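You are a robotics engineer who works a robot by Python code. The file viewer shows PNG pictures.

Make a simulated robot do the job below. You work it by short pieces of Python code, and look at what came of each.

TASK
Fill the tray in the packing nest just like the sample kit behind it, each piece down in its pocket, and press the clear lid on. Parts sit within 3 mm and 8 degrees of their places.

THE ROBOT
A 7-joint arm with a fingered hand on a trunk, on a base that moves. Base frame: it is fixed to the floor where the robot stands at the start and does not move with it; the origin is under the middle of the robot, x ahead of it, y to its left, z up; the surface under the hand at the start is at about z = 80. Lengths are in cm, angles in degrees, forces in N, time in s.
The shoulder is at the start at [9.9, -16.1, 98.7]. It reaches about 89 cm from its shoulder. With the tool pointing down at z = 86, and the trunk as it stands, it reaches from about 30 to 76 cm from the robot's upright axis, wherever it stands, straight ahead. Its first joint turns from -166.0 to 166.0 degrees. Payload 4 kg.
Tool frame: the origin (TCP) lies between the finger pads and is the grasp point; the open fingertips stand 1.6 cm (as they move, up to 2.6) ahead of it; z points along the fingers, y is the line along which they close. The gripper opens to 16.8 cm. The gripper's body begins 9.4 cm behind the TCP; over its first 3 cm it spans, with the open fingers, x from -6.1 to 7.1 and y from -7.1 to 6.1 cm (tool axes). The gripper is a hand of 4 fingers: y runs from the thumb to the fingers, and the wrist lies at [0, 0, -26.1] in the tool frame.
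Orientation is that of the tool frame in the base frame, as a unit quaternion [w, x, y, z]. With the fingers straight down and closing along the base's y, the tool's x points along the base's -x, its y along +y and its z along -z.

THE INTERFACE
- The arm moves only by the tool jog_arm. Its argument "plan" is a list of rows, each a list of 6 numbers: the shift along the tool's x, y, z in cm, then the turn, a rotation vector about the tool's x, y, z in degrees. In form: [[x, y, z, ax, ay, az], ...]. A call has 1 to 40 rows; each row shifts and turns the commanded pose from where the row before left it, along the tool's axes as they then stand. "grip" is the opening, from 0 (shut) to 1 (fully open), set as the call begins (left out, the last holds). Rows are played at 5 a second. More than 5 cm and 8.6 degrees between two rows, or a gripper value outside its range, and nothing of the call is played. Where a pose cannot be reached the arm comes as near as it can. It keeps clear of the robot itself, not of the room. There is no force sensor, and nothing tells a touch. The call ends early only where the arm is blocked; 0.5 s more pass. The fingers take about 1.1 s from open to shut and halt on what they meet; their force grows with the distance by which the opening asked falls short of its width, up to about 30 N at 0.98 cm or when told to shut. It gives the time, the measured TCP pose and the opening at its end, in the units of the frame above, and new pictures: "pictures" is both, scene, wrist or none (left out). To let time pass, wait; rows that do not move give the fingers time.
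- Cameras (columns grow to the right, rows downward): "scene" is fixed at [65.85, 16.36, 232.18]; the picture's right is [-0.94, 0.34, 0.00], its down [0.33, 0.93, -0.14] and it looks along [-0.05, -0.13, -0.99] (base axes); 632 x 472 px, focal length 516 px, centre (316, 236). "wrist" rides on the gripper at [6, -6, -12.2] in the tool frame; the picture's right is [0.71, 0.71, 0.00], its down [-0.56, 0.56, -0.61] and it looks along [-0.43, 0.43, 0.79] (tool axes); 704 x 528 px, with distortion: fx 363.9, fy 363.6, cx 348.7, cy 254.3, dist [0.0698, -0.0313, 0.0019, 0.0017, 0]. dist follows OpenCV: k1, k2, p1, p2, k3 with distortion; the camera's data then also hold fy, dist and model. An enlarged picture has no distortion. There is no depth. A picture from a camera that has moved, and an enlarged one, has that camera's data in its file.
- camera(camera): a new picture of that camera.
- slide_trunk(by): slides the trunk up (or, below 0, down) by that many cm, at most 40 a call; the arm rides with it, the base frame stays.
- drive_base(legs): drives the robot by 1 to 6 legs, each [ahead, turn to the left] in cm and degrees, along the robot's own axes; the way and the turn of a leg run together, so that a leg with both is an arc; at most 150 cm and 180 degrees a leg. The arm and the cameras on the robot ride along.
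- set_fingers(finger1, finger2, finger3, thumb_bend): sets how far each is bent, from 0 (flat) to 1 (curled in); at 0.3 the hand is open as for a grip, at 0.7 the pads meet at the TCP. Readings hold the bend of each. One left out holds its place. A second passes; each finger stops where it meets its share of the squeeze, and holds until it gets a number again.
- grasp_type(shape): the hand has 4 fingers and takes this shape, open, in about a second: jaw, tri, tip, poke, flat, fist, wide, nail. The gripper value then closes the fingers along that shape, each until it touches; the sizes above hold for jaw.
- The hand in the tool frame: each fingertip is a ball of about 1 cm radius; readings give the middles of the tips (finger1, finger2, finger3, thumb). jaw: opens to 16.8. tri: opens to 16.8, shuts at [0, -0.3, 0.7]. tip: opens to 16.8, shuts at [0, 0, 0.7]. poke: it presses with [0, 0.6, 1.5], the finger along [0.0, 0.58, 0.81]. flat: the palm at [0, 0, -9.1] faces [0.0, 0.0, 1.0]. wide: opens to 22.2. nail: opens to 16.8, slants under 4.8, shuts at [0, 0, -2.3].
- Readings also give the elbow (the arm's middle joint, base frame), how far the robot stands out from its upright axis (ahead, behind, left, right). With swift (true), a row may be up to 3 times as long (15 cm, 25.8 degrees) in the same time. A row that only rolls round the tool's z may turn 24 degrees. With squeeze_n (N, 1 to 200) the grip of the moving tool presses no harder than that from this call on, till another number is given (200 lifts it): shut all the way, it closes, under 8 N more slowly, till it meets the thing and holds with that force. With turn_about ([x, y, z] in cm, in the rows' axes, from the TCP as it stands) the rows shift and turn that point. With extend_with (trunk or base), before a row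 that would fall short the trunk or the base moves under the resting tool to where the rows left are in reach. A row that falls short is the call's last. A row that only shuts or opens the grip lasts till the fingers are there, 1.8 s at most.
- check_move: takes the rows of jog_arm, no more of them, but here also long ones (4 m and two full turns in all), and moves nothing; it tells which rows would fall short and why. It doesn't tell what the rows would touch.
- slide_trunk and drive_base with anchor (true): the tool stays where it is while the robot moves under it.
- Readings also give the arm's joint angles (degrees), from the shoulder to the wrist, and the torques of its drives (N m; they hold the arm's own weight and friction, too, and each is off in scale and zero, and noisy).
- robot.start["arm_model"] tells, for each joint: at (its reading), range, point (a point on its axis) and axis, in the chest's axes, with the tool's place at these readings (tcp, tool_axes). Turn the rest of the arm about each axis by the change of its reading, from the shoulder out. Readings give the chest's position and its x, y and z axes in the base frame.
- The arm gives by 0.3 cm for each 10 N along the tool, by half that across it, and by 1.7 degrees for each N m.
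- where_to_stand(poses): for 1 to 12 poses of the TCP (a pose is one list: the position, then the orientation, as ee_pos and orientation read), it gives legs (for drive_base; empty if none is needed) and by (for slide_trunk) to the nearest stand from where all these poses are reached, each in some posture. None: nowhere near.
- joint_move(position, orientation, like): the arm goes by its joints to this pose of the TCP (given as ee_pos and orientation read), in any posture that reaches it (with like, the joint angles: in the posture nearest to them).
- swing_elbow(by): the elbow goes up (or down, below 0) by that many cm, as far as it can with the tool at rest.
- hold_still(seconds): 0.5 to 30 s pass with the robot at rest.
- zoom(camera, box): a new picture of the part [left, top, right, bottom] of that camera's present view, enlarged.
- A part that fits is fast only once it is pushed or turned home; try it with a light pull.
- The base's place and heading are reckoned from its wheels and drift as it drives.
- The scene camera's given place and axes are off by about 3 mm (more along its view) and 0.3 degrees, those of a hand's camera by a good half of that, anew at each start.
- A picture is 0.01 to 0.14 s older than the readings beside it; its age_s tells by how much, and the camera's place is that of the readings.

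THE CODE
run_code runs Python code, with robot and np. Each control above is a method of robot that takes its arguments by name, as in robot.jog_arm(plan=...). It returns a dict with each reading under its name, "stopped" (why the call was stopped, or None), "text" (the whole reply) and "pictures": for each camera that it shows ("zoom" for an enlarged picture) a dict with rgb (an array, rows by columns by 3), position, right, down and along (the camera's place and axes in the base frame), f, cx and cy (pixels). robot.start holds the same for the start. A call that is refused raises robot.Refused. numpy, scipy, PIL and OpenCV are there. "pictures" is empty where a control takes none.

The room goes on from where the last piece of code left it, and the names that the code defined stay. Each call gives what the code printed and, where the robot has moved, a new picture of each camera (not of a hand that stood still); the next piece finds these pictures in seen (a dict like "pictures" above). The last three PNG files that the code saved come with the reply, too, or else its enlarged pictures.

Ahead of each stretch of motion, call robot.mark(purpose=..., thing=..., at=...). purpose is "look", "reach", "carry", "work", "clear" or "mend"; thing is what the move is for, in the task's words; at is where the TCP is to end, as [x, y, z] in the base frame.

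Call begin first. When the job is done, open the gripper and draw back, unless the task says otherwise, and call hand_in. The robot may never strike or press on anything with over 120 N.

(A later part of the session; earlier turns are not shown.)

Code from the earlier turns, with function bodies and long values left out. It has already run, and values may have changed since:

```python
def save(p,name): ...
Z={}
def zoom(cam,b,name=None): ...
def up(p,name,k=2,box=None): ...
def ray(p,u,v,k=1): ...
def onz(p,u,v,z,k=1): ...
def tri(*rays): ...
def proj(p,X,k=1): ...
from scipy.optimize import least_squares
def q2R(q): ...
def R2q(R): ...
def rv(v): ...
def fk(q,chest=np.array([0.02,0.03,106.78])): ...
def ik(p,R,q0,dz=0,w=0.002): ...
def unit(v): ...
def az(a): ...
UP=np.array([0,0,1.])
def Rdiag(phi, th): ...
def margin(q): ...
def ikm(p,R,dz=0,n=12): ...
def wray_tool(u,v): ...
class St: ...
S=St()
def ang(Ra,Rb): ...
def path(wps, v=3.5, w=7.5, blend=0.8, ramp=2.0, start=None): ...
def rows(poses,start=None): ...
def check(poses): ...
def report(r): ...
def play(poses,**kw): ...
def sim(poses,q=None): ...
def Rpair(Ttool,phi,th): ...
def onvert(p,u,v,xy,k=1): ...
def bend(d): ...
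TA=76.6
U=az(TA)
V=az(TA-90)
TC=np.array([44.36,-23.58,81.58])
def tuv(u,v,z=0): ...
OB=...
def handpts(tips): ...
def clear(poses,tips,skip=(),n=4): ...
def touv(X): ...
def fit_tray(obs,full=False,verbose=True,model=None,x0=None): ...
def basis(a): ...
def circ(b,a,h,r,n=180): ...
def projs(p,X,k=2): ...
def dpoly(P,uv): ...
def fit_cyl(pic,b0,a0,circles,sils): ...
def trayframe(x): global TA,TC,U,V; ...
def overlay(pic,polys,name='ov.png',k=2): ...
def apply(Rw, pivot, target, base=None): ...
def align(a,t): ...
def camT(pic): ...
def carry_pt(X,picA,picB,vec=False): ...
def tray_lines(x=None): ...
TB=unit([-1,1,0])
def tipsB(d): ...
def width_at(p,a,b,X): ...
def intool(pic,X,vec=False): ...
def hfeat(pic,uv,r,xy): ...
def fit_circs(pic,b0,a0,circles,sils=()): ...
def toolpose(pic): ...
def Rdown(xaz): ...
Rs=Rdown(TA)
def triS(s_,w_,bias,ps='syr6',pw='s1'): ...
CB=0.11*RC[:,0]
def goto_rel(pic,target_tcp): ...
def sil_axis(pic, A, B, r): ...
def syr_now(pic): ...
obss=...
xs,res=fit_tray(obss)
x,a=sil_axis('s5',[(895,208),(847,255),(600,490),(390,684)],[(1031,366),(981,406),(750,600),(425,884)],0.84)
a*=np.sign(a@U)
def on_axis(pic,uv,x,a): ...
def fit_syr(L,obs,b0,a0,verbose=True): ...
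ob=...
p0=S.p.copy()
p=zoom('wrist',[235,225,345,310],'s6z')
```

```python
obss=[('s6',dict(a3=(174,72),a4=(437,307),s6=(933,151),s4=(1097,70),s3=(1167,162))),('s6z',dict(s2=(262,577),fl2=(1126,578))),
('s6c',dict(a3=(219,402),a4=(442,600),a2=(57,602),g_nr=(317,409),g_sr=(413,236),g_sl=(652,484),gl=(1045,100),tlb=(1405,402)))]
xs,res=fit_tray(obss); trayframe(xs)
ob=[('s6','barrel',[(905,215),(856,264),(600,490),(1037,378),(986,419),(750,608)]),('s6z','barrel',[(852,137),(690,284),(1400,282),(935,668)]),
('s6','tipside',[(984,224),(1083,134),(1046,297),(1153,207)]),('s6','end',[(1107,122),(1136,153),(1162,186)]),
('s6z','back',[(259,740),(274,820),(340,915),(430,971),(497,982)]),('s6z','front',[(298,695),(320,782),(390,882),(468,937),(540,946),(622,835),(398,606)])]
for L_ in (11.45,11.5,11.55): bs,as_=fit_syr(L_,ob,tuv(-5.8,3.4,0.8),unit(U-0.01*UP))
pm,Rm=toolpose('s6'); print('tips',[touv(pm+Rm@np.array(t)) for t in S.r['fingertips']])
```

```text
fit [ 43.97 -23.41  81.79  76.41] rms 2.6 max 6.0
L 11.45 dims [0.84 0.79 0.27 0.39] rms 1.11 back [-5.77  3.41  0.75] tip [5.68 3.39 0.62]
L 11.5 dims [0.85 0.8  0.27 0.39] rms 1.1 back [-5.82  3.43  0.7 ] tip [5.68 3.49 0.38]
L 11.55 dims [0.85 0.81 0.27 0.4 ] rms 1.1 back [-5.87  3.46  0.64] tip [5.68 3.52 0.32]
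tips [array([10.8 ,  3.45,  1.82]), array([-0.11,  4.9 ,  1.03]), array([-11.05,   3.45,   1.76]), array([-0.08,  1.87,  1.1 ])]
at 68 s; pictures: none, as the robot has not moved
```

```python
robot.mark(purpose='clear',thing='syringe',at=[float(x) for x in S.p+UP*8])
r=play([(S.p+U*0.05,Rs)]*4,grip=0.15)
p=zoom('wrist',[220,90,520,315],'s7'); up(p,'s7.png')
p=zoom('wrist',[200,0,560,270],'s7c'); up(p,'s7c.png')
p=zoom('wrist',[235,225,345,310],'s7z'); up(p,'s7z.png')
```

```text
t 69.7 stopped None pos [ 47.28 -24.33  83.64] err [0.07 0.12 0.36] rot err [-0.07  0.09 -0.07] gap 2.75 tip
 tips [[12.38, 0.04, -1.31], [0.04, 2.22, 0.64], [-12.44, 0.08, -1.18], [0.09, -2.46, 0.66]] q [77.8, -65.6, 29.7, 106.0, 0.0, 44.4, 1.4] chest z 106.65
at 70 s; pictures: scene, wrist, s7.png, s7c.png, s7z.png
```

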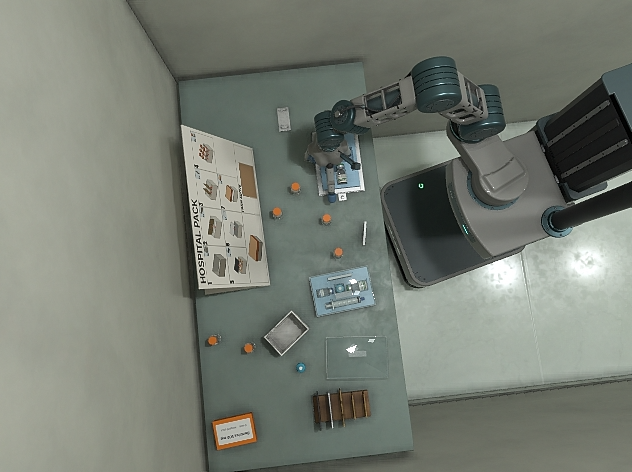

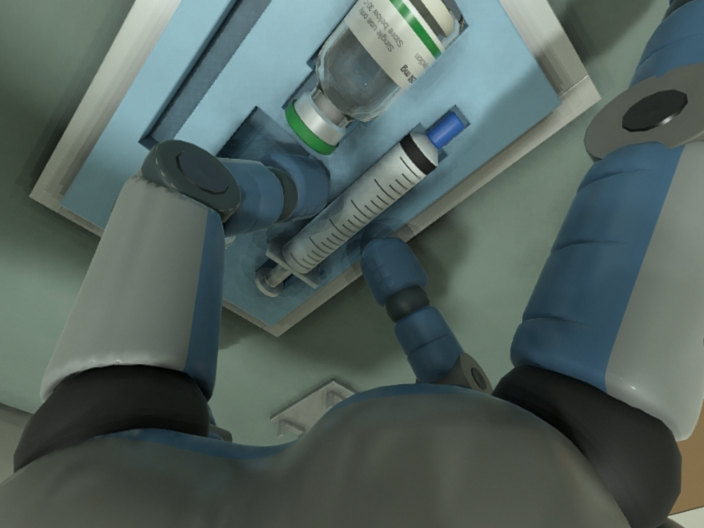

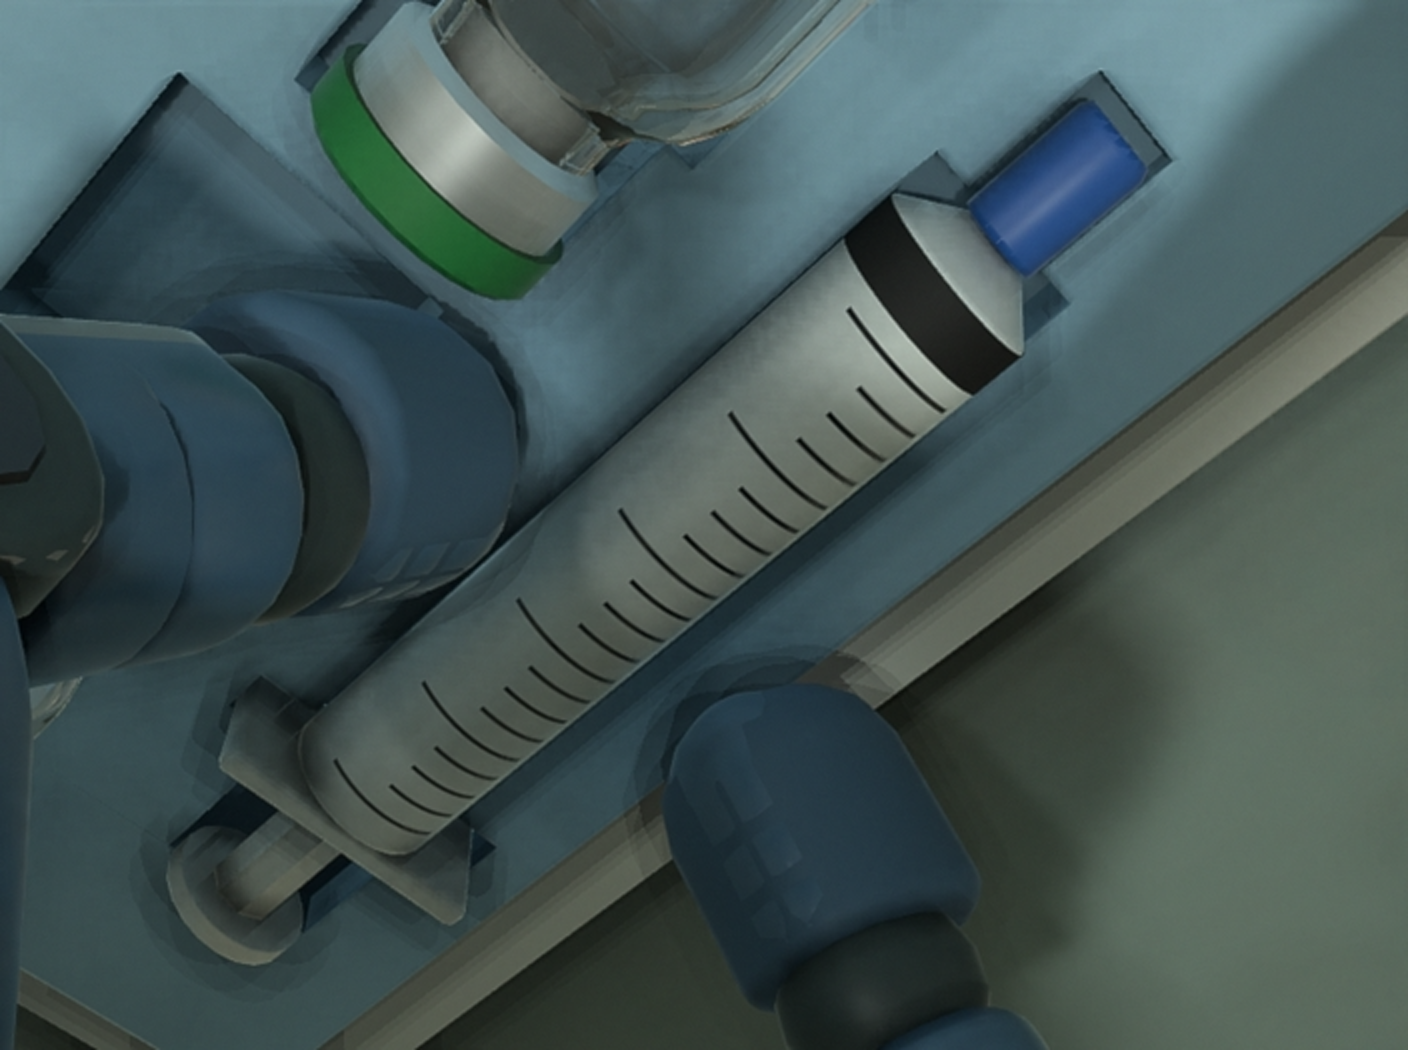

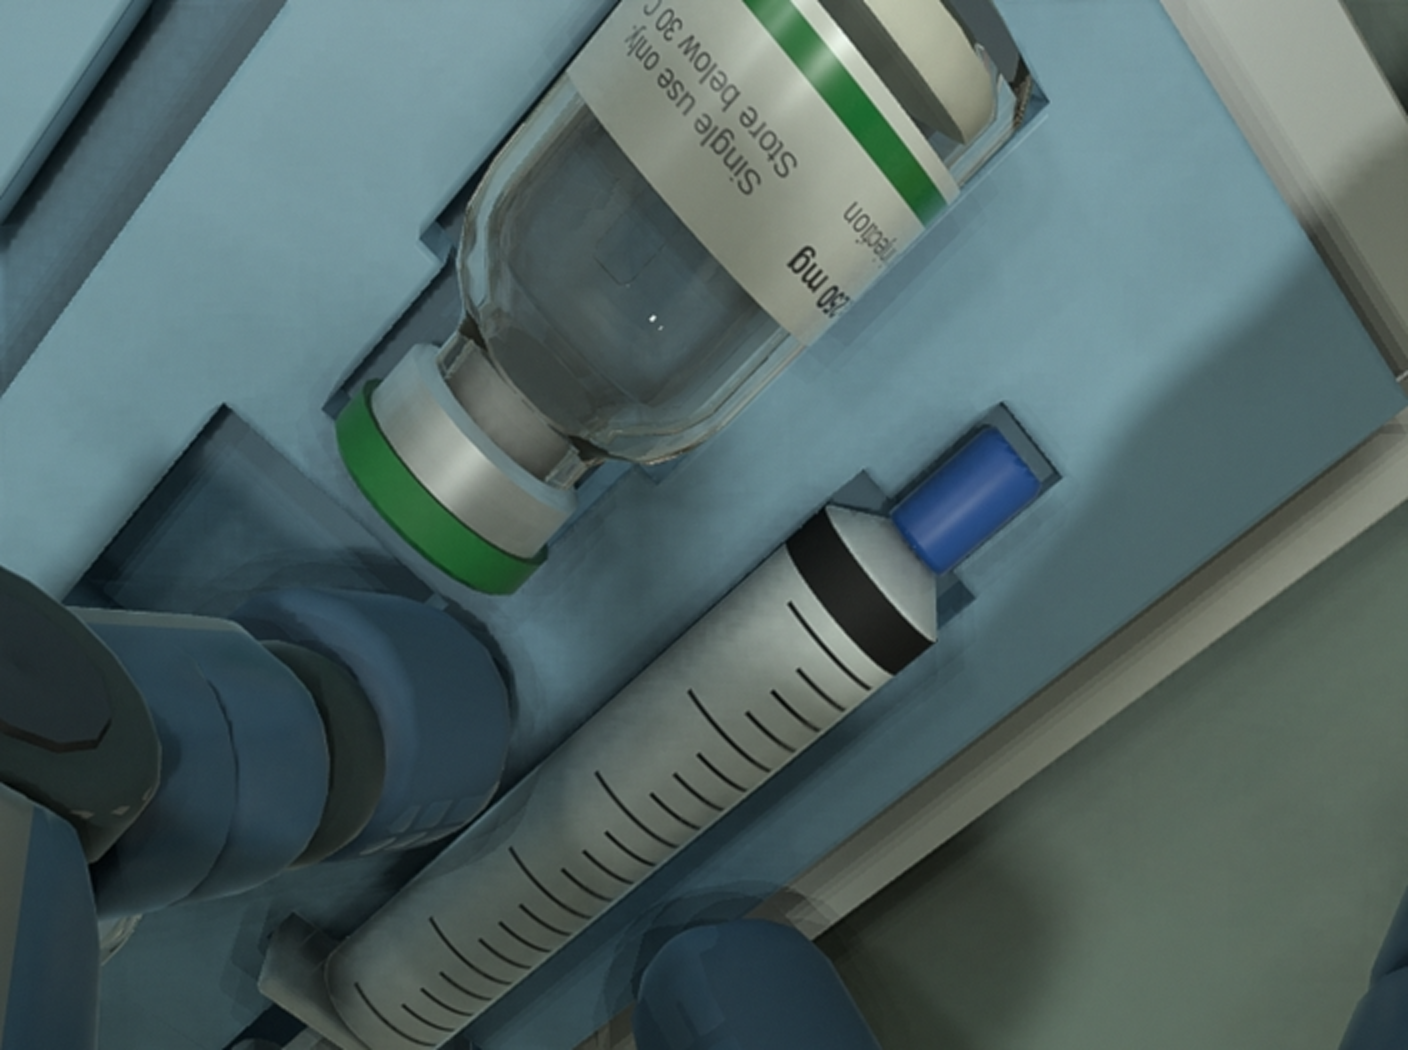

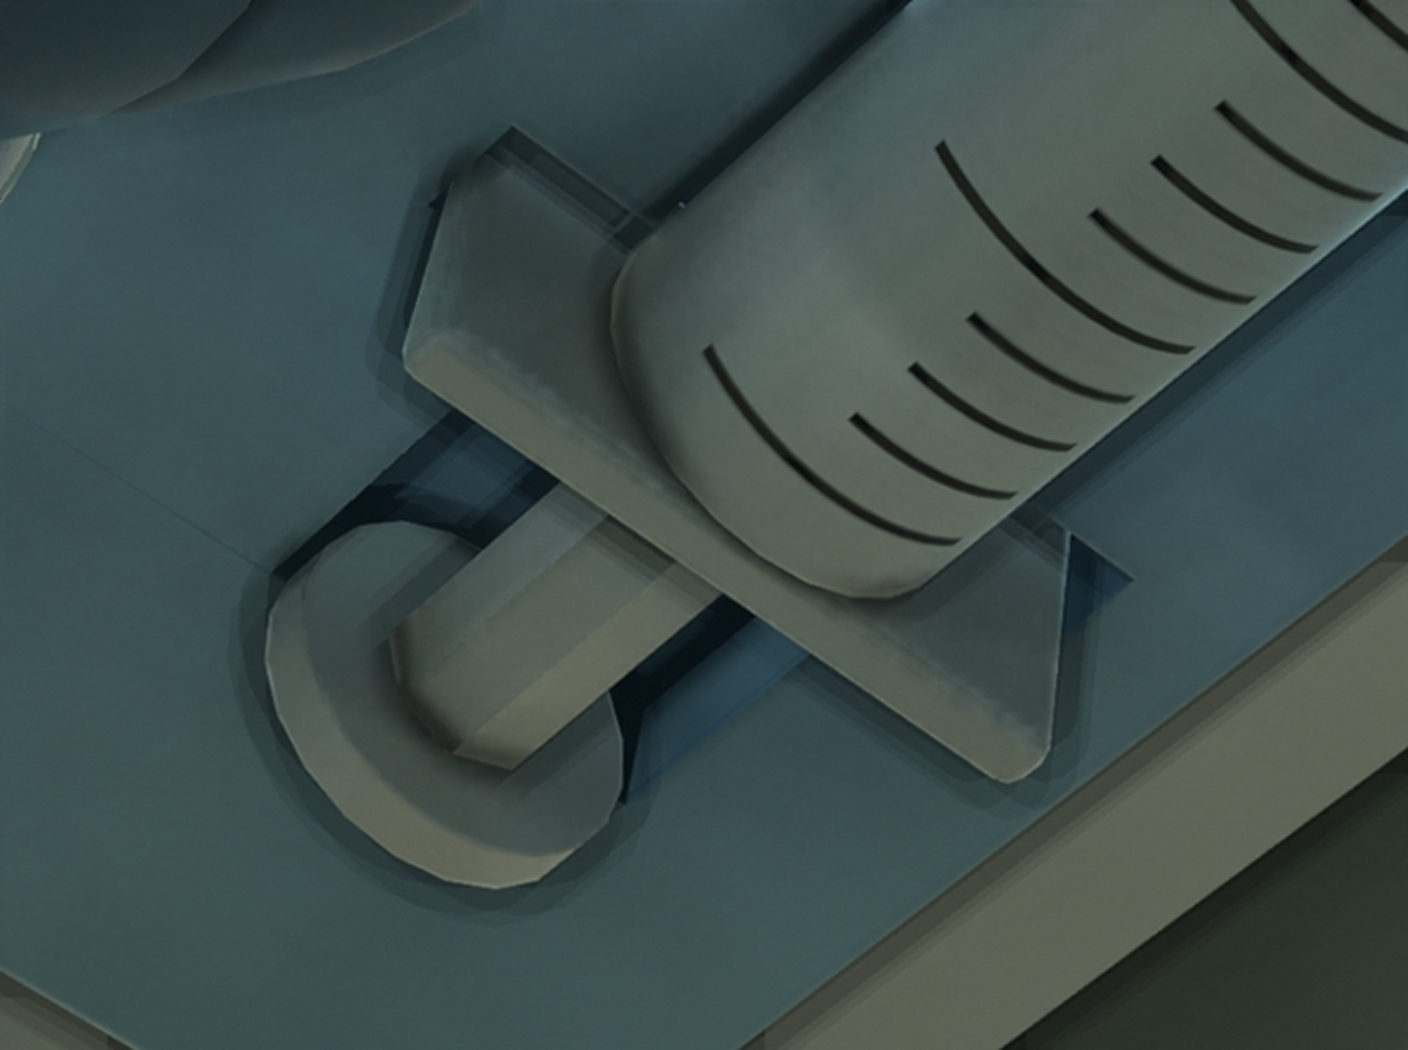

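```python
obss=[('s7',dict(a3=(179,72),s6=(937,151),s4=(1101,70),s3=(1172,161),s5=(1070,301))),('s7z',dict(fl2=(1136,579),fl4=(513,125))),
('s7c',dict(a3=(224,403),a2=(62,603),g_nr=(321,409),g_sr=(418,237),g_sl=(657,484),gl=(1050,101)))]
xs,res=fit_tray(obss); trayframe(xs)
ob=[('s7','barrel',[(892,194),(844,238),(600,457),(1025,352),(975,394),(750,570)]),('s7z','barrel',[(900,10),(680,212),(1400,195),(930,580)]),
('s7','tipside',[(971,203),(1066,114),(1030,274),(1135,186)]),('s7','end',[(1090,101),(1119,132),(1146,165)]),
('s7z','back',[(266,655),(280,728),(345,822),(432,877),(497,888)]),('s7z','front',[(304,610),(326,692),(393,790),(470,843),(538,853),(622,745),(400,521)])]
for L_ in (11.45,11.5): bs,as_=fit_syr(L_,ob,tuv(-5.8,3.4,0.3),U)
trayframe([43.92,-23.48,81.81,76.38])
OB.pop('blue'); OB['syr']=((55.2,-42.5),4,1.8,TA,82); OB['gv']=(tuple(tuv(4.4,-0.35)[:2]),3,1.3,TA,83.6); OB['bv']=(tuple(tuv(-5.1,-0.6)[:2]),2.35,1,TA,83.2); OB['sy']=(tuple(tuv(0,3.38)[:2]),5.8,0.8,TA,83.0)
Ad=np.array([75.05,30.0,82.8]); offA=TB*1.42+np.array([0,0,0.7])
for th in (16,20,25):
    Ra=Rpair(TB,203,th); pa=Ad-Ra@offA
    ps=path([(S.p+UP*7,Rs),(np.array([54,-8,95.]),Rpair(TB,208,8)),(pa+UP*11,Ra),(pa,Ra)],v=4.5)
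    print(th,check(ps).split('\n')[0],sim(ps),clear(ps[3:],tipsB(2.5),skip=('adapter',)))
```

```text
fit [ 43.98 -23.4   81.8   76.42] rms 1.5 max 2.8
L 11.45 dims [0.84 0.79 0.28 0.38] rms 1.41 back [-5.8   3.29  0.29] tip [5.65 3.22 0.41]
L 11.5 dims [0.84 0.79 0.28 0.39] rms 1.41 back [-5.85  3.31  0.23] tip [5.65 3.25 0.35]
16 every row is in reach (array([ -2., -28.,  68.,  38.,   4.,  58., 139.]), np.float64(0.0)) [('box', (1.06, 25, 10)), ('table', (1.7, 25, 7)), ('lid', (2.55, 25, 17)), ('o5', (3.6, 25, 0))]
20 every row is in reach (array([  4., -36.,  64.,  46.,   5.,  50., 140.]), np.float64(0.0)) [('box', (1.06, 25, 10)), ('table', (1.68, 25, 7)), ('lid', (2.22, 25, 17)), ('o5', (3.74, 25, 0))]
25 every row is in reach (array([  9., -44.,  61.,  54.,   6.,  40., 141.]), np.float64(0.0)) [('box', (1.07, 25, 10)), ('table', (1.65, 25, 7)), ('lid', (1.79, 25, 17)), ('o5', (3.98, 25, 0))]
at 70 s; pictures: scene, wrist
```

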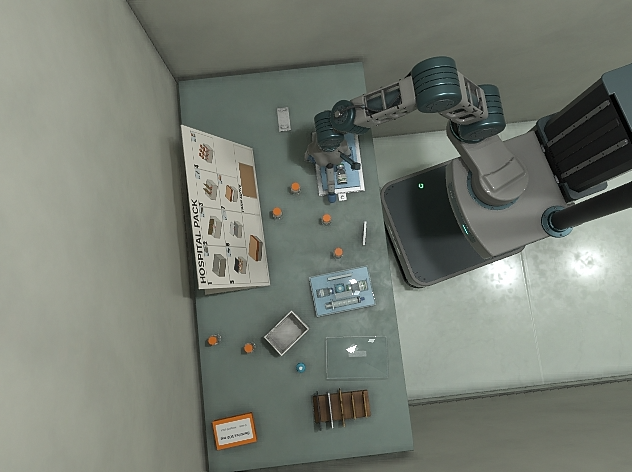

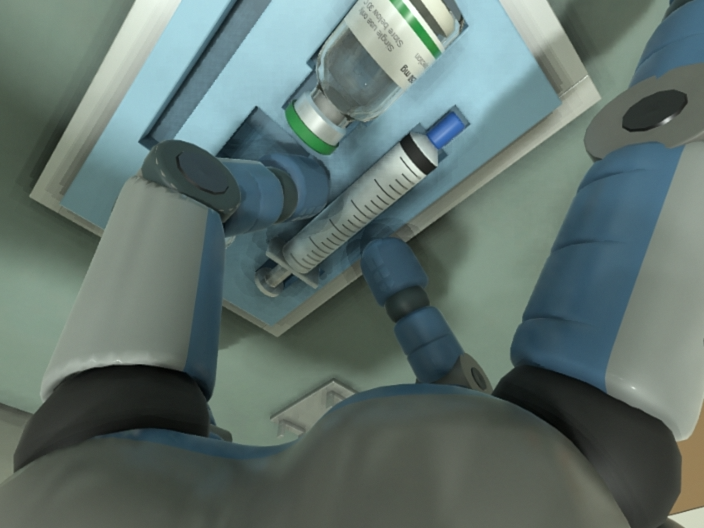

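```python
r=play(path([(S.p+UP*6,Rs)],v=2.5,ramp=1.5),squeeze_n=20)
phA=193; Ra=Rpair(TB,phA,20); pa=Ad-Ra@offA
robot.mark(purpose='reach',thing='adapter',at=[float(x) for x in pa])
robot.set_fingers(finger1=0.06,thumb_bend=0.06,finger2=0.625,finger3=0.625)
ps=path([(np.array([54,-8,95.]),Rpair(TB,205,8)),(pa+UP*11+[-2,-3,0],Ra),(pa+UP*4.5,Ra,2.5)],v=4.2)
print(check(ps).split('\n')[0],clear(ps[2:],tipsB(2.5)),clear([(pa,Ra)],tipsB(2.5),skip=('adapter',)))
r=play(ps); print(r['bend'])
p=zoom('wrist',[250,150,450,300],'a1'); up(p,'a1.png')
```

```text
t 71.0 stopped None pos [ 47.27 -24.32  89.49] err [0.06 0.13 0.21] rot err [ 0.    0.   -0.07] gap 2.52 tip
 tips [[12.38, 0.04, -1.31], [0.04, 2.22, 0.64], [-12.44, 0.08, -1.18], [0.01, -2.25, 0.72]] q [76.7, -64.3, 21.8, 104.4, 0.0, 53.8, 1.2] chest z 106.65
every row is in reach [('adapter', (3.09, 25, 14)), ('box', (3.36, 25, 8)), ('dark', (5.0, 25, 15)), ('o3', (5.2, 0, 0))] [('table', (1.68, 0, 7)), ('box', (1.83, 0, 10)), ('o5', (2.17, 0, 0)), ('lid', (2.27, 0, 17))]
t 78.5 stopped None pos [76.14 30.49 88.64] err [0.02 0.24 0.2 ] rot err [-0.16  0.02  0.15] gap 16.25 fingers
 tips [[12.8, -0.06, -1.66], [0.01, 2.6, 0.58], [-2.66, 0.02, 0.72], [-0.01, -12.37, -1.26]] q [0.0, -34.3, 60.6, 43.6, 13.1, 56.4, 144.0] chest z 106.82
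[0.0, 0.62, 0.62, 0.06]
at 78 s; pictures: scene, wrist, a1.png
```

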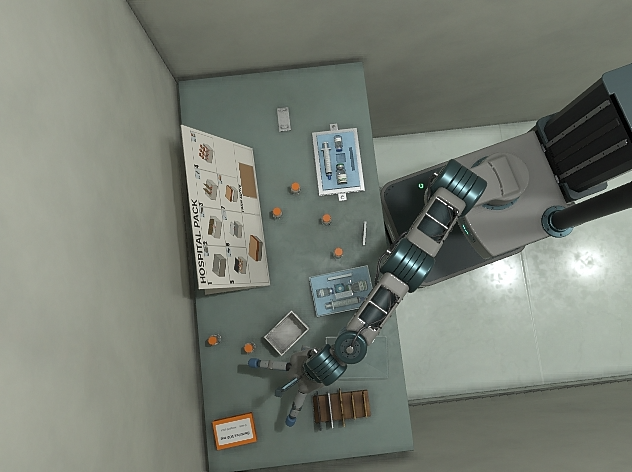

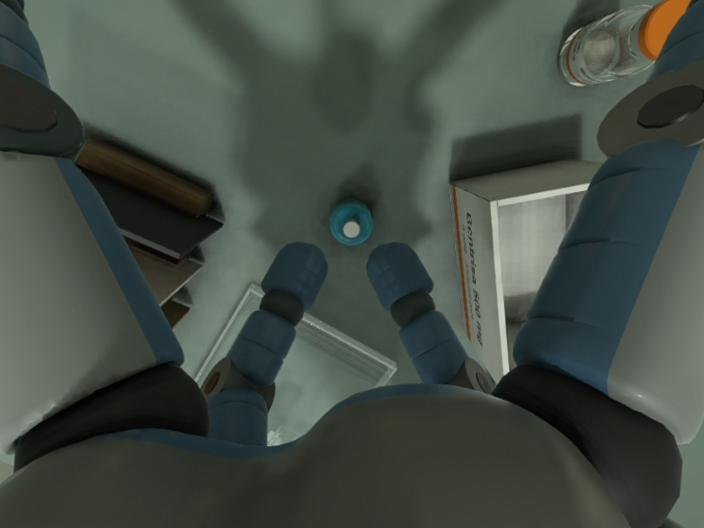

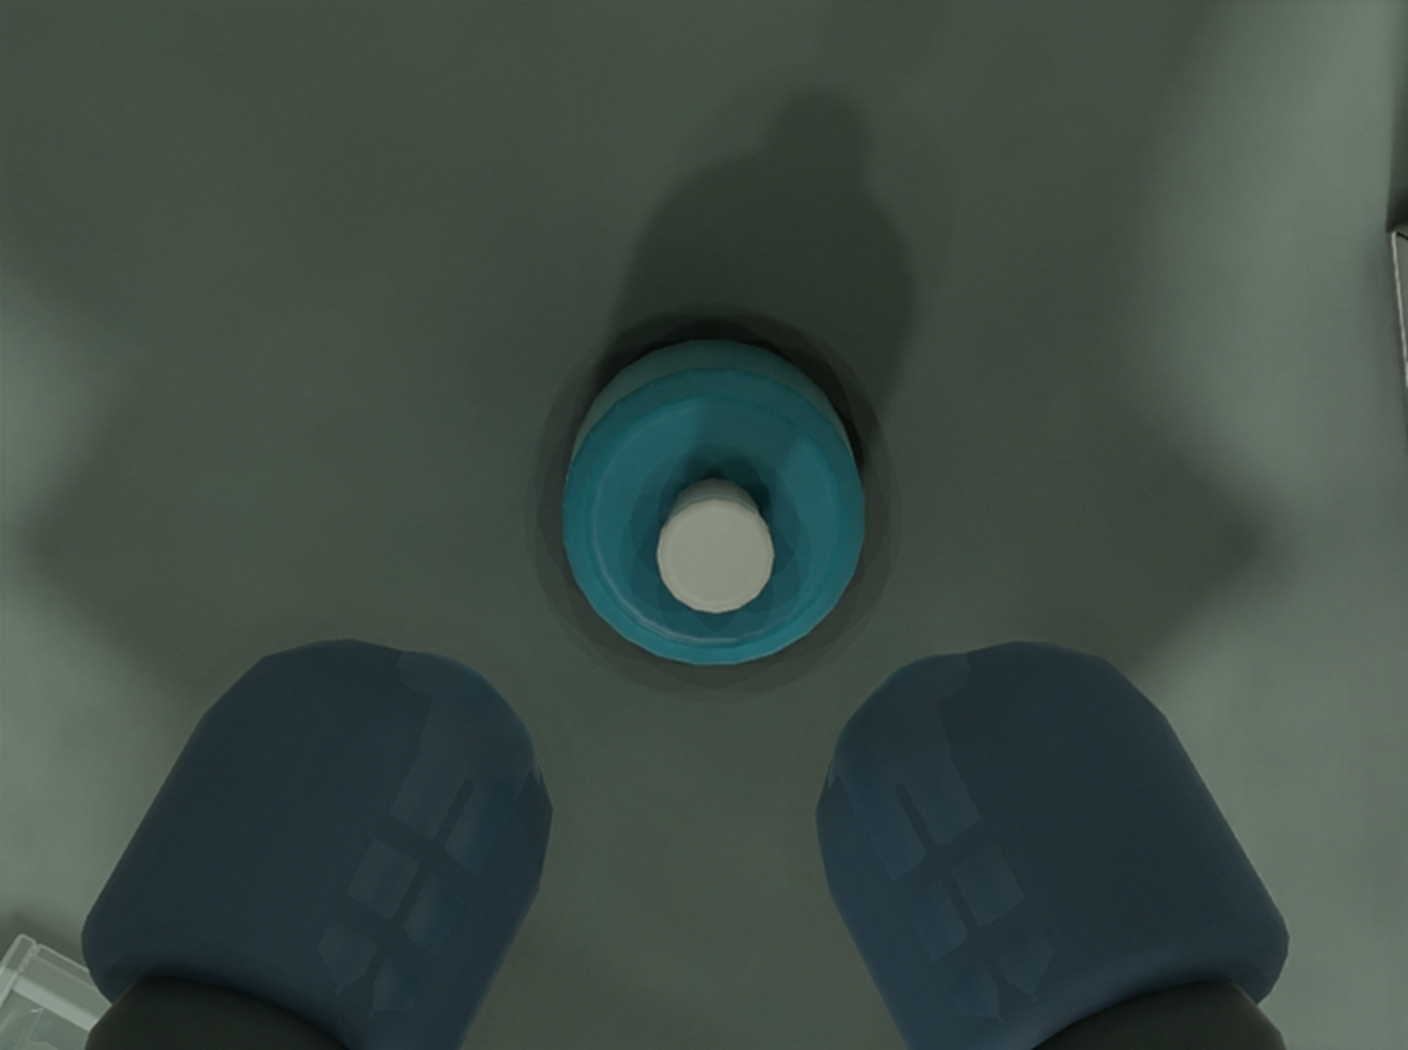

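```python
print('D scene',width_at(Z['ad6'],(764,248),(906,248),[75.3,30,81.7]),'stem',width_at(Z['ad6'],(806,257),(859,257),[75.3,30,83]))
def f(x):
    c=np.r_[x[:2],0]; o=[]
    for z,rr,pts in [(80.05,x[4],[(712,338),(620,375),(805,375)]),(x[2],x[4],[(712,368),(562,517),(865,517),(714,665)]),(x[3],x[5],[(657,554),(775,554),(716,613)])]:
        P=projs(Z['a1'],circ(c,UP,z,rr)); o+=[dpoly(P,np.array(q,float)) for q in pts]
    return o+[(x[4]-1.31)*100,(x[5]-0.48)*100]
s=least_squares(f,[75.1,30.05,81.6,83.05,1.31,0.48]); print(s.x,s.fun.round(1)); adx=s.x
print('lid corner',touv(onz(Z['a1'],20,934,80.05,2)),onz(Z['a1'],20,934,80.05,2))
p=zoom('scene',[290,122,396,202],'tray7'); up(p,'tray7.png')
p=zoom('wrist',[190,270,410,435],'lidw0'); up(p,'lidw0.png')
```

```text
D scene 2.563932528930911 stem 0.9485649553109766
[75.08 30.   81.52 82.82  1.3   0.48] [ 2.   1.1  1.4  0.1  0.2  0.7  0.3  0.6  0.5  0.  -0.8 -0.2]
lid corner [63.28 10.72 -1.76] [69.24 35.49 80.05]
at 78 s; pictures: tray7.png, lidw0.png
```

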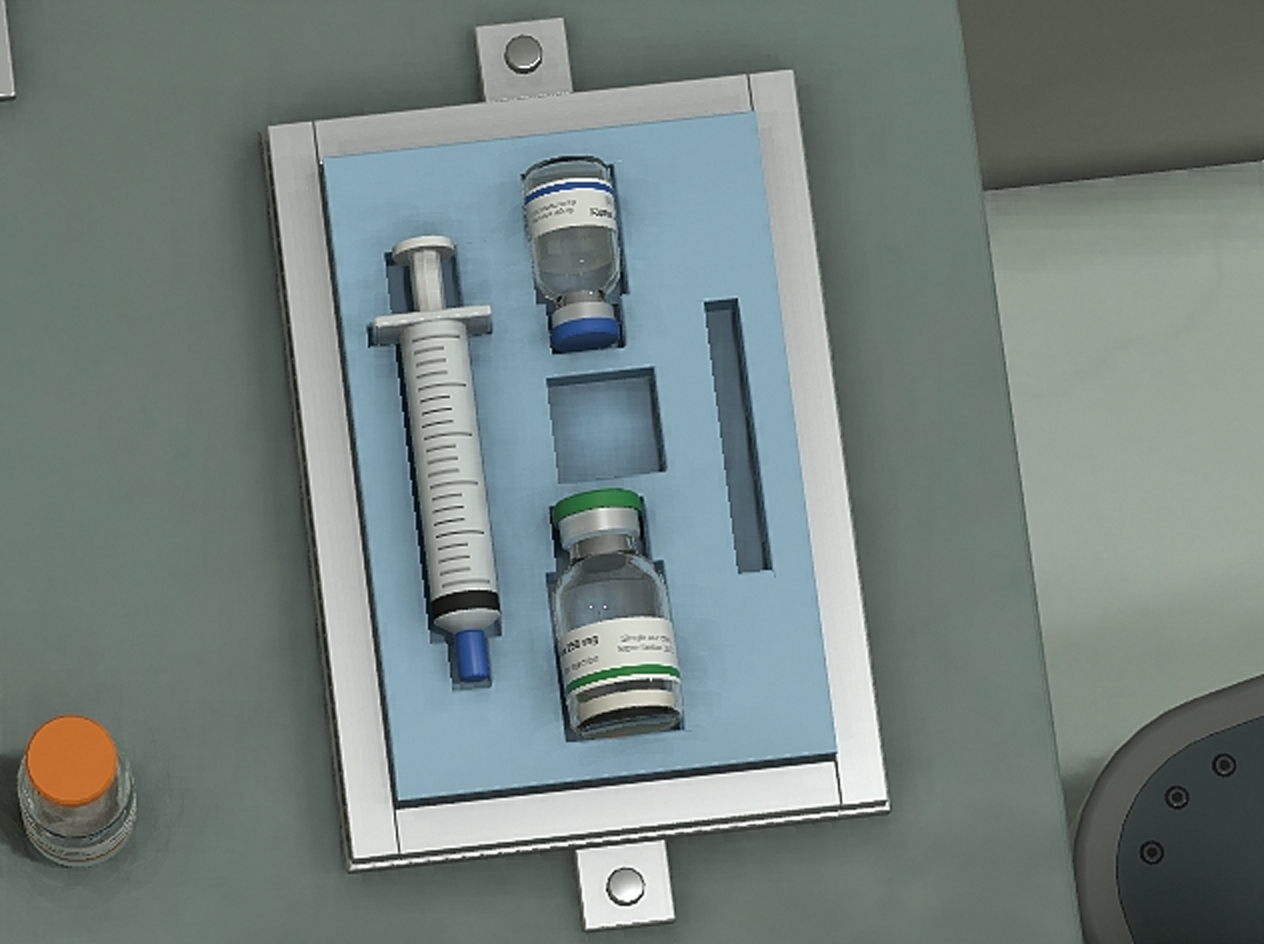

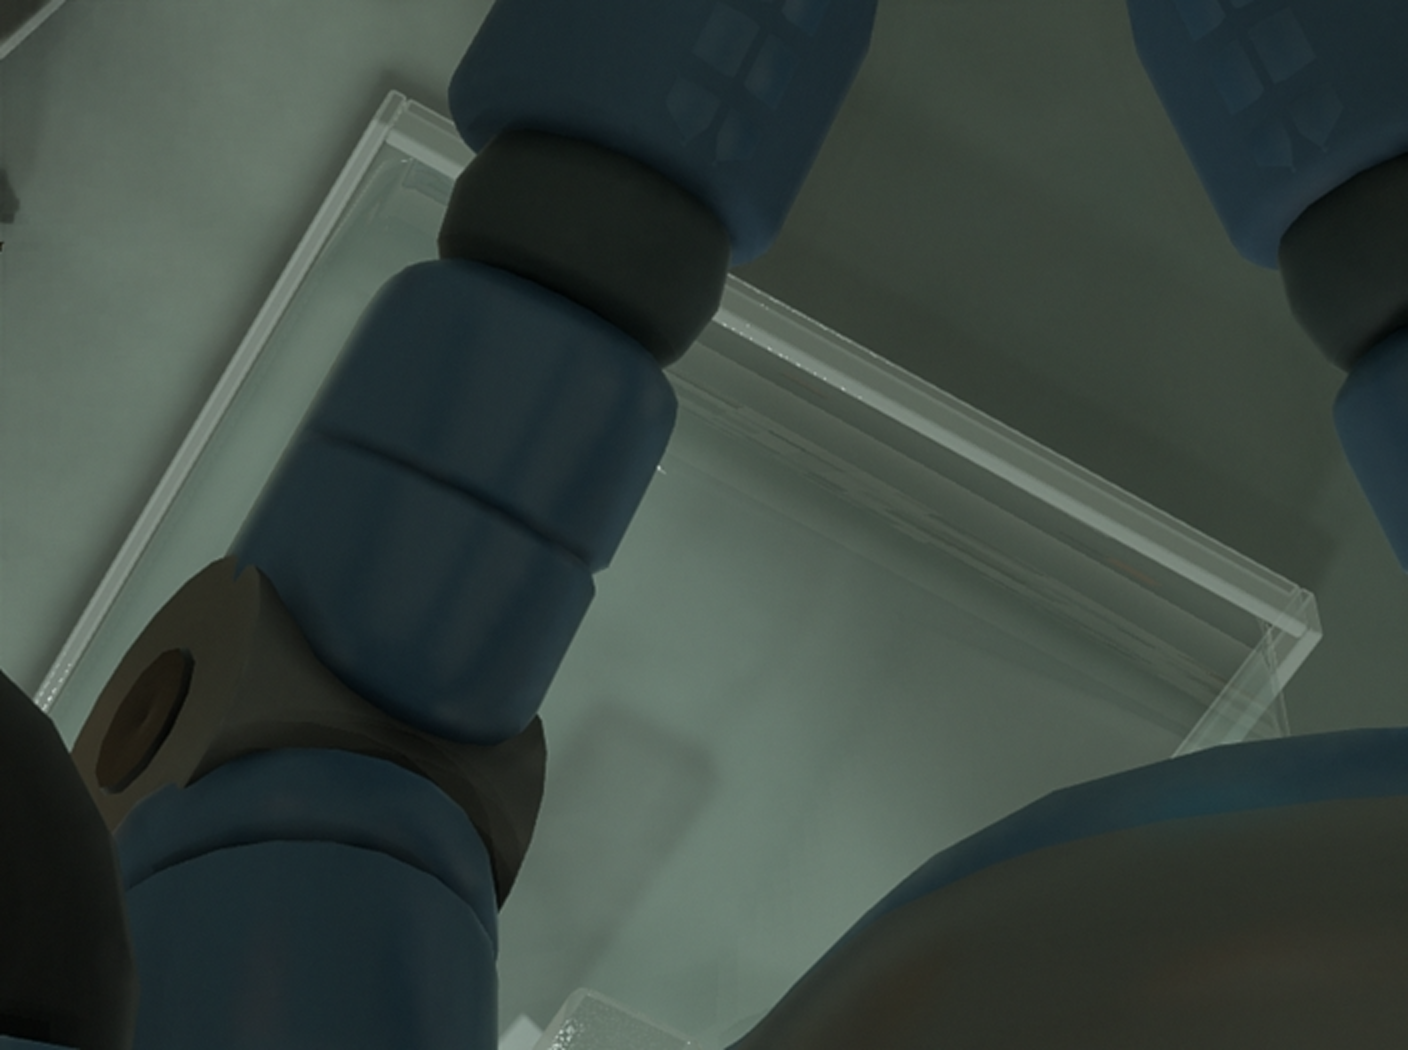

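```python
Ad=np.array([adx[0],adx[1],82.62]); offA=TB*1.40+np.array([0,0,0.68])
tgt=goto_rel('a1',Ad-Ra@offA); print(tgt-S.p)
r=play(path([(tgt+UP*1.2,Ra),(tgt,Ra)],v=1.2),squeeze_n=8)
p=zoom('wrist',[270,190,430,310],'a2'); up(p,'a2.png')
```

```text
[-0.06 -0.31 -4.8 ]
t 80.3 stopped None pos [76.1  30.11 83.74] err [0.04 0.17 0.09] rot err [-0.05 -0.02  0.16] gap 16.4 fingers
 tips [[12.99, -0.08, -1.76], [0.01, 2.6, 0.58], [-2.66, 0.02, 0.72], [-0.01, -12.37, -1.26]] q [2.3, -36.6, 64.6, 45.3, 11.5, 50.8, 146.0] chest z 106.49
at 80 s; pictures: scene, wrist, a2.png
```

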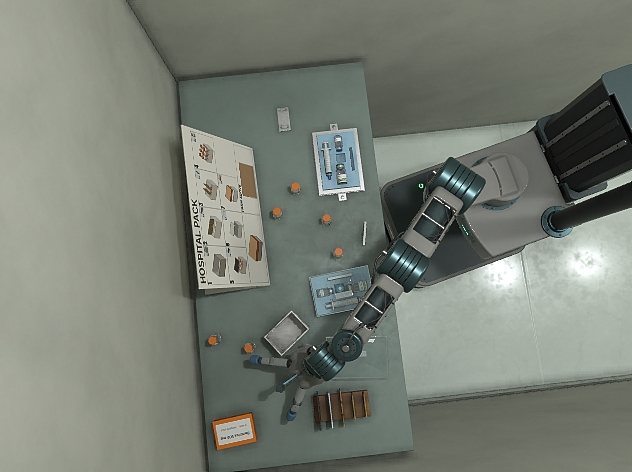

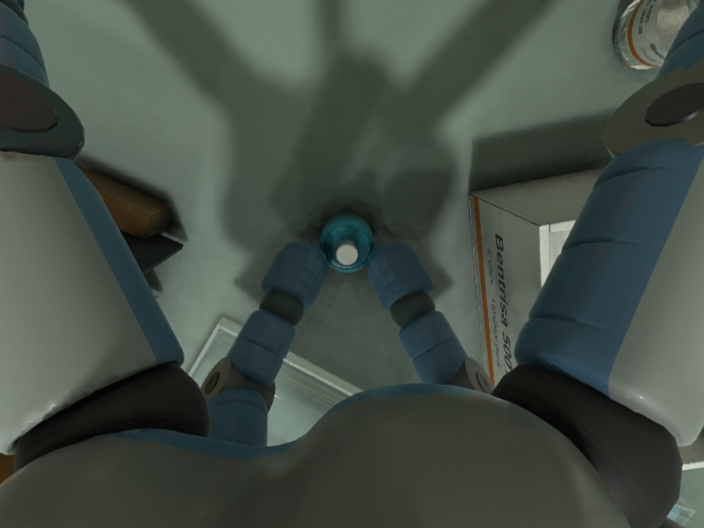

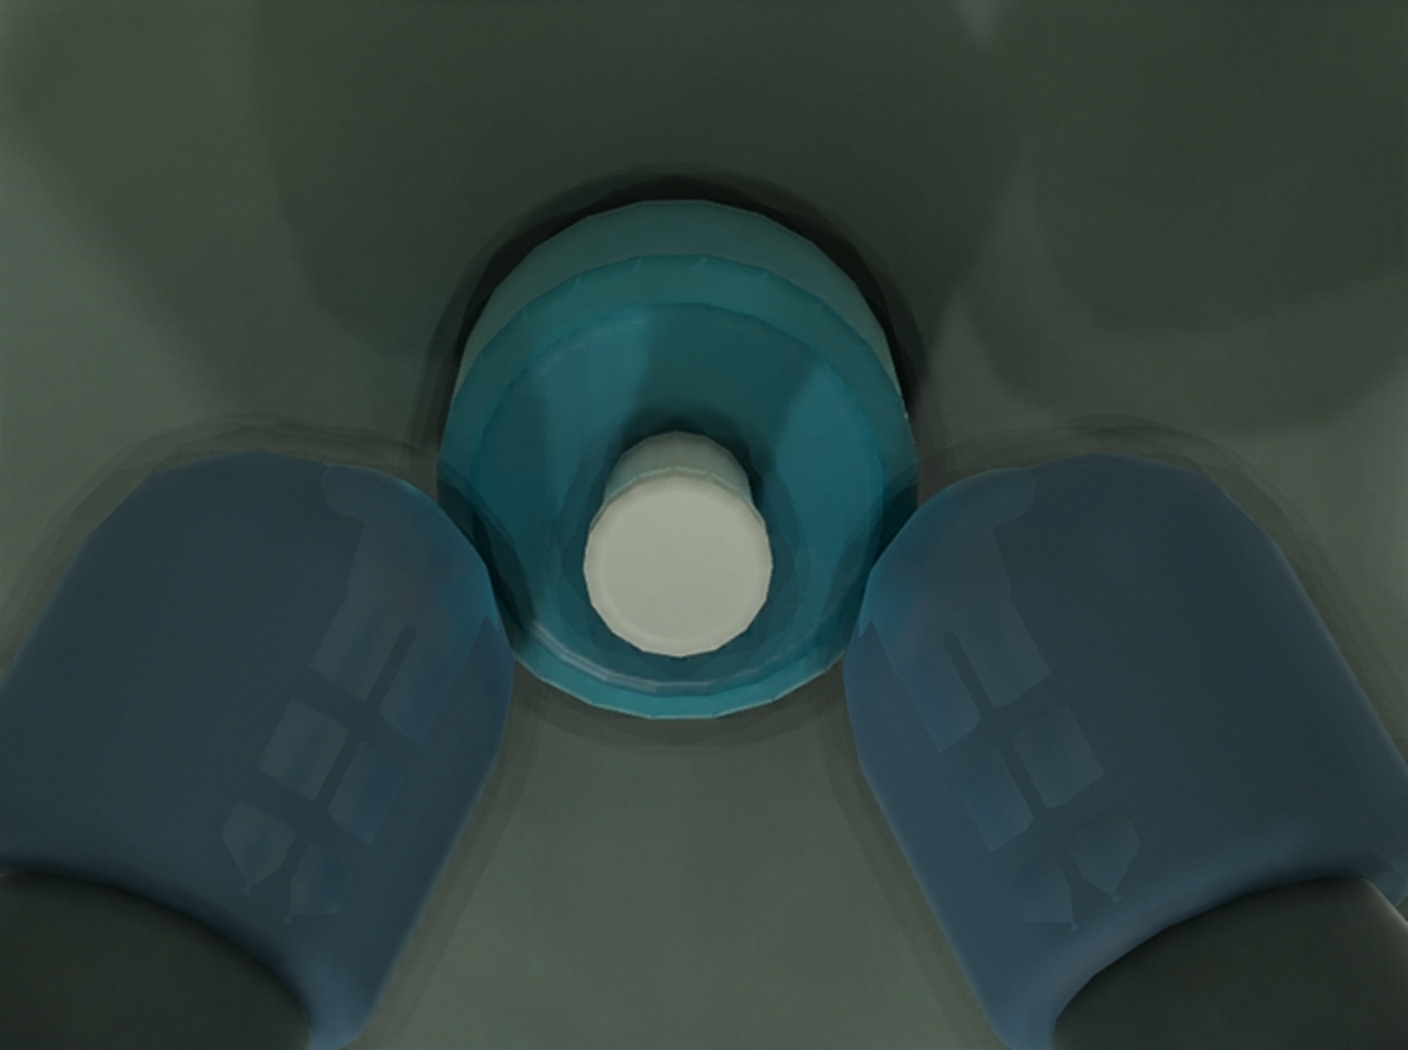

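```python
def fit_ad(pic,base_pts,sh_pts,top_pts,b0,a0=UP,free=False):
    if free: return fit_circs(pic,b0,a0,[(0,1.30,base_pts),(1.47,1.30,sh_pts),(2.77,0.48,top_pts)])
    def f(x):
        o=[]
        for h,rr,pts in [(0,1.30,base_pts),(1.47,1.30,sh_pts),(2.77,0.48,top_pts)]:
            P=projs(Z[pic],circ(x,a0,h,rr)); o+=[dpoly(P,np.array(q,float)) for q in pts]
        return o
    s=least_squares(f,b0); print(s.fun.round(1)); return s.x,a0
ab,aa=fit_ad('a2',[(680,198),(530,252),(825,252)],[(680,254),(437,485),(918,485),(680,719)],[(583,563),(773,563),(679,657),(679,467)],np.r_[adx[:2],80.05])
pm,Rm=toolpose('a2'); pm=pm-Rm@CB; c=pm+Rm@(TB*1.41+[0,0,0.66]); d_=c-ab
print(ab,'pinch centre: up',d_[2],'fwd',-d_@az(phA),'right',d_@Z['a2']['right'])
for dd in (2.63,2.0): print([proj(Z['a2'],pm+Rm@np.array(t),2) for t in ([0,dd,0.66],[-dd,0,0.66])])
```

```text
[0.1 0.3 0.9 0.7 0.5 1.4 2.6 1.8 0.4 1.9 5.3]
[75.05 30.03 79.96] pinch centre: up 2.454743043669808 fwd 0.0037420914665607648 right -0.024910857931874905
[array([1031.11,  613.78]), array([312.68, 613.48])]
[array([949.34, 545.56]), array([393.8 , 545.33])]
at 80 s; pictures: none, as the robot has not moved
```

```python
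r=robot.set_fingers(finger2=0.678,finger3=0.678); S.r=r; report(r)
p=zoom('wrist',[270,190,430,310],'a3'); up(p,'a3.png')
```

```text
t 81.6 stopped None pos [76.1  30.11 83.75] err [0.04 0.17 0.1 ] rot err [-0.05 -0.02  0.16] gap 16.4 fingers
 tips [[12.99, -0.08, -1.76], [0.03, 2.15, 0.63], [-2.2, 0.11, 0.76], [-0.01, -12.37, -1.26]] q [2.3, -36.6, 64.6, 45.4, 11.4, 50.8, 146.0] chest z 106.5
at 82 s; pictures: scene, wrist, a3.png
```

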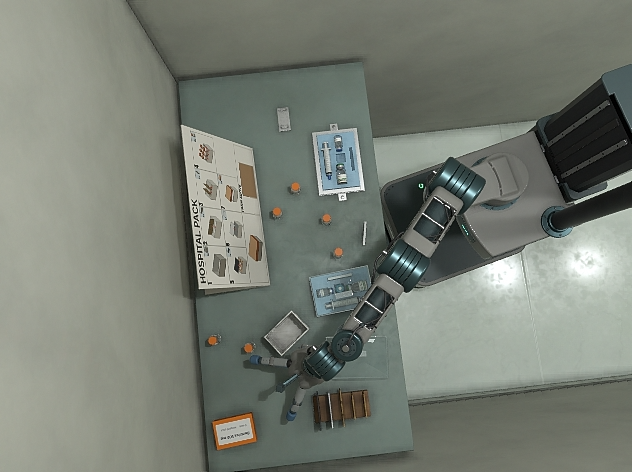

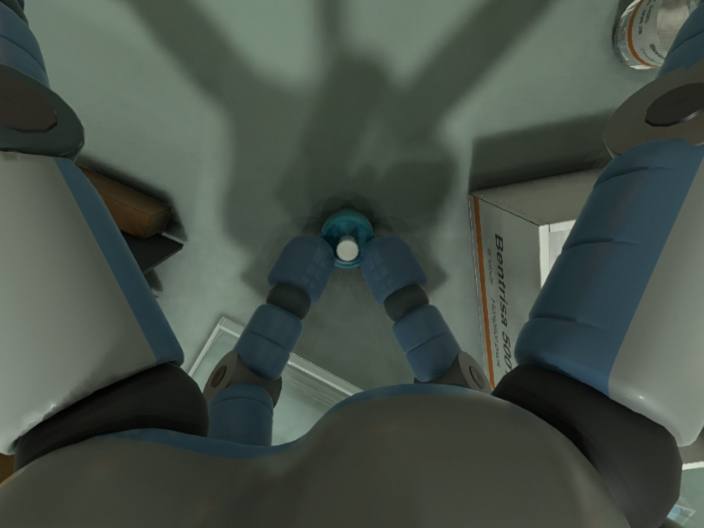

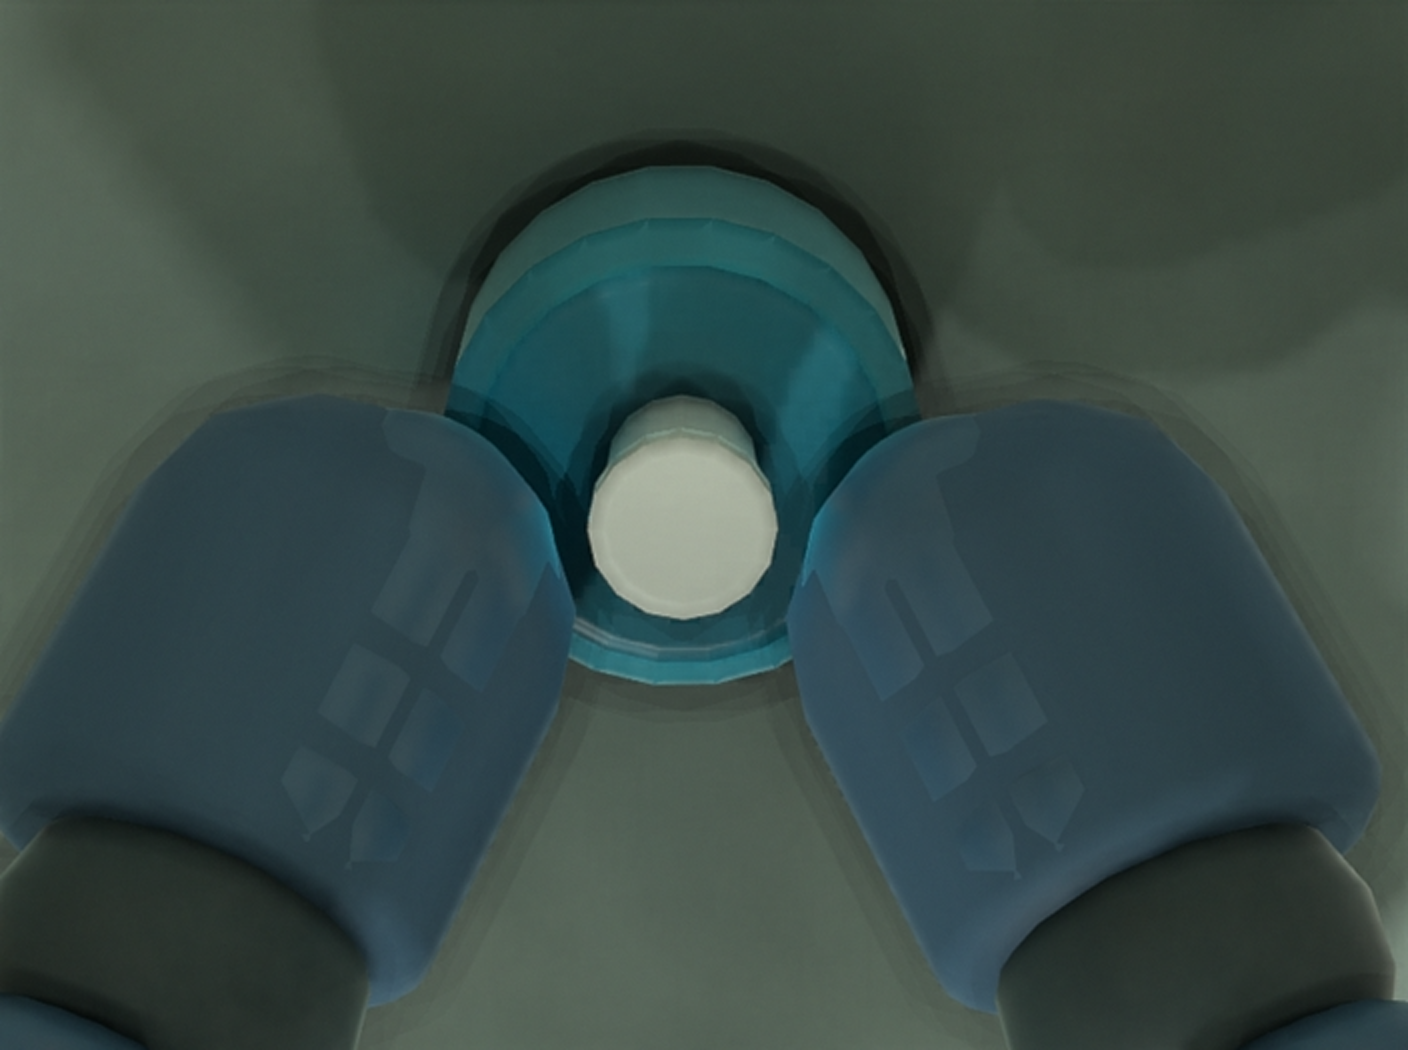

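```python
robot.mark(purpose='mend',thing='adapter',at=[float(x) for x in S.p+UP*0.2-az(phA)*0.33])
r=robot.set_fingers(finger2=0.635,finger3=0.635)
p0=S.p.copy()
r=play([(p0+UP*0.18-az(phA)*0.08,Ra),(p0+UP*0.2-az(phA)*0.33,Ra)])
p=zoom('wrist',[270,190,430,310],'a4'); up(p,'a4.png')
```

```text
t 83.5 stopped None pos [76.47 30.16 84.04] err [0.09 0.15 0.19] rot err [-0.07 -0.03  0.27] gap 16.4 fingers
 tips [[12.99, -0.08, -1.76], [0.05, 2.42, 0.73], [-2.47, 0.02, 0.7], [-0.01, -12.37, -1.26]] q [1.2, -35.1, 64.9, 44.0, 11.5, 51.7, 145.5] chest z 106.5
at 84 s; pictures: scene, wrist, a4.png
```

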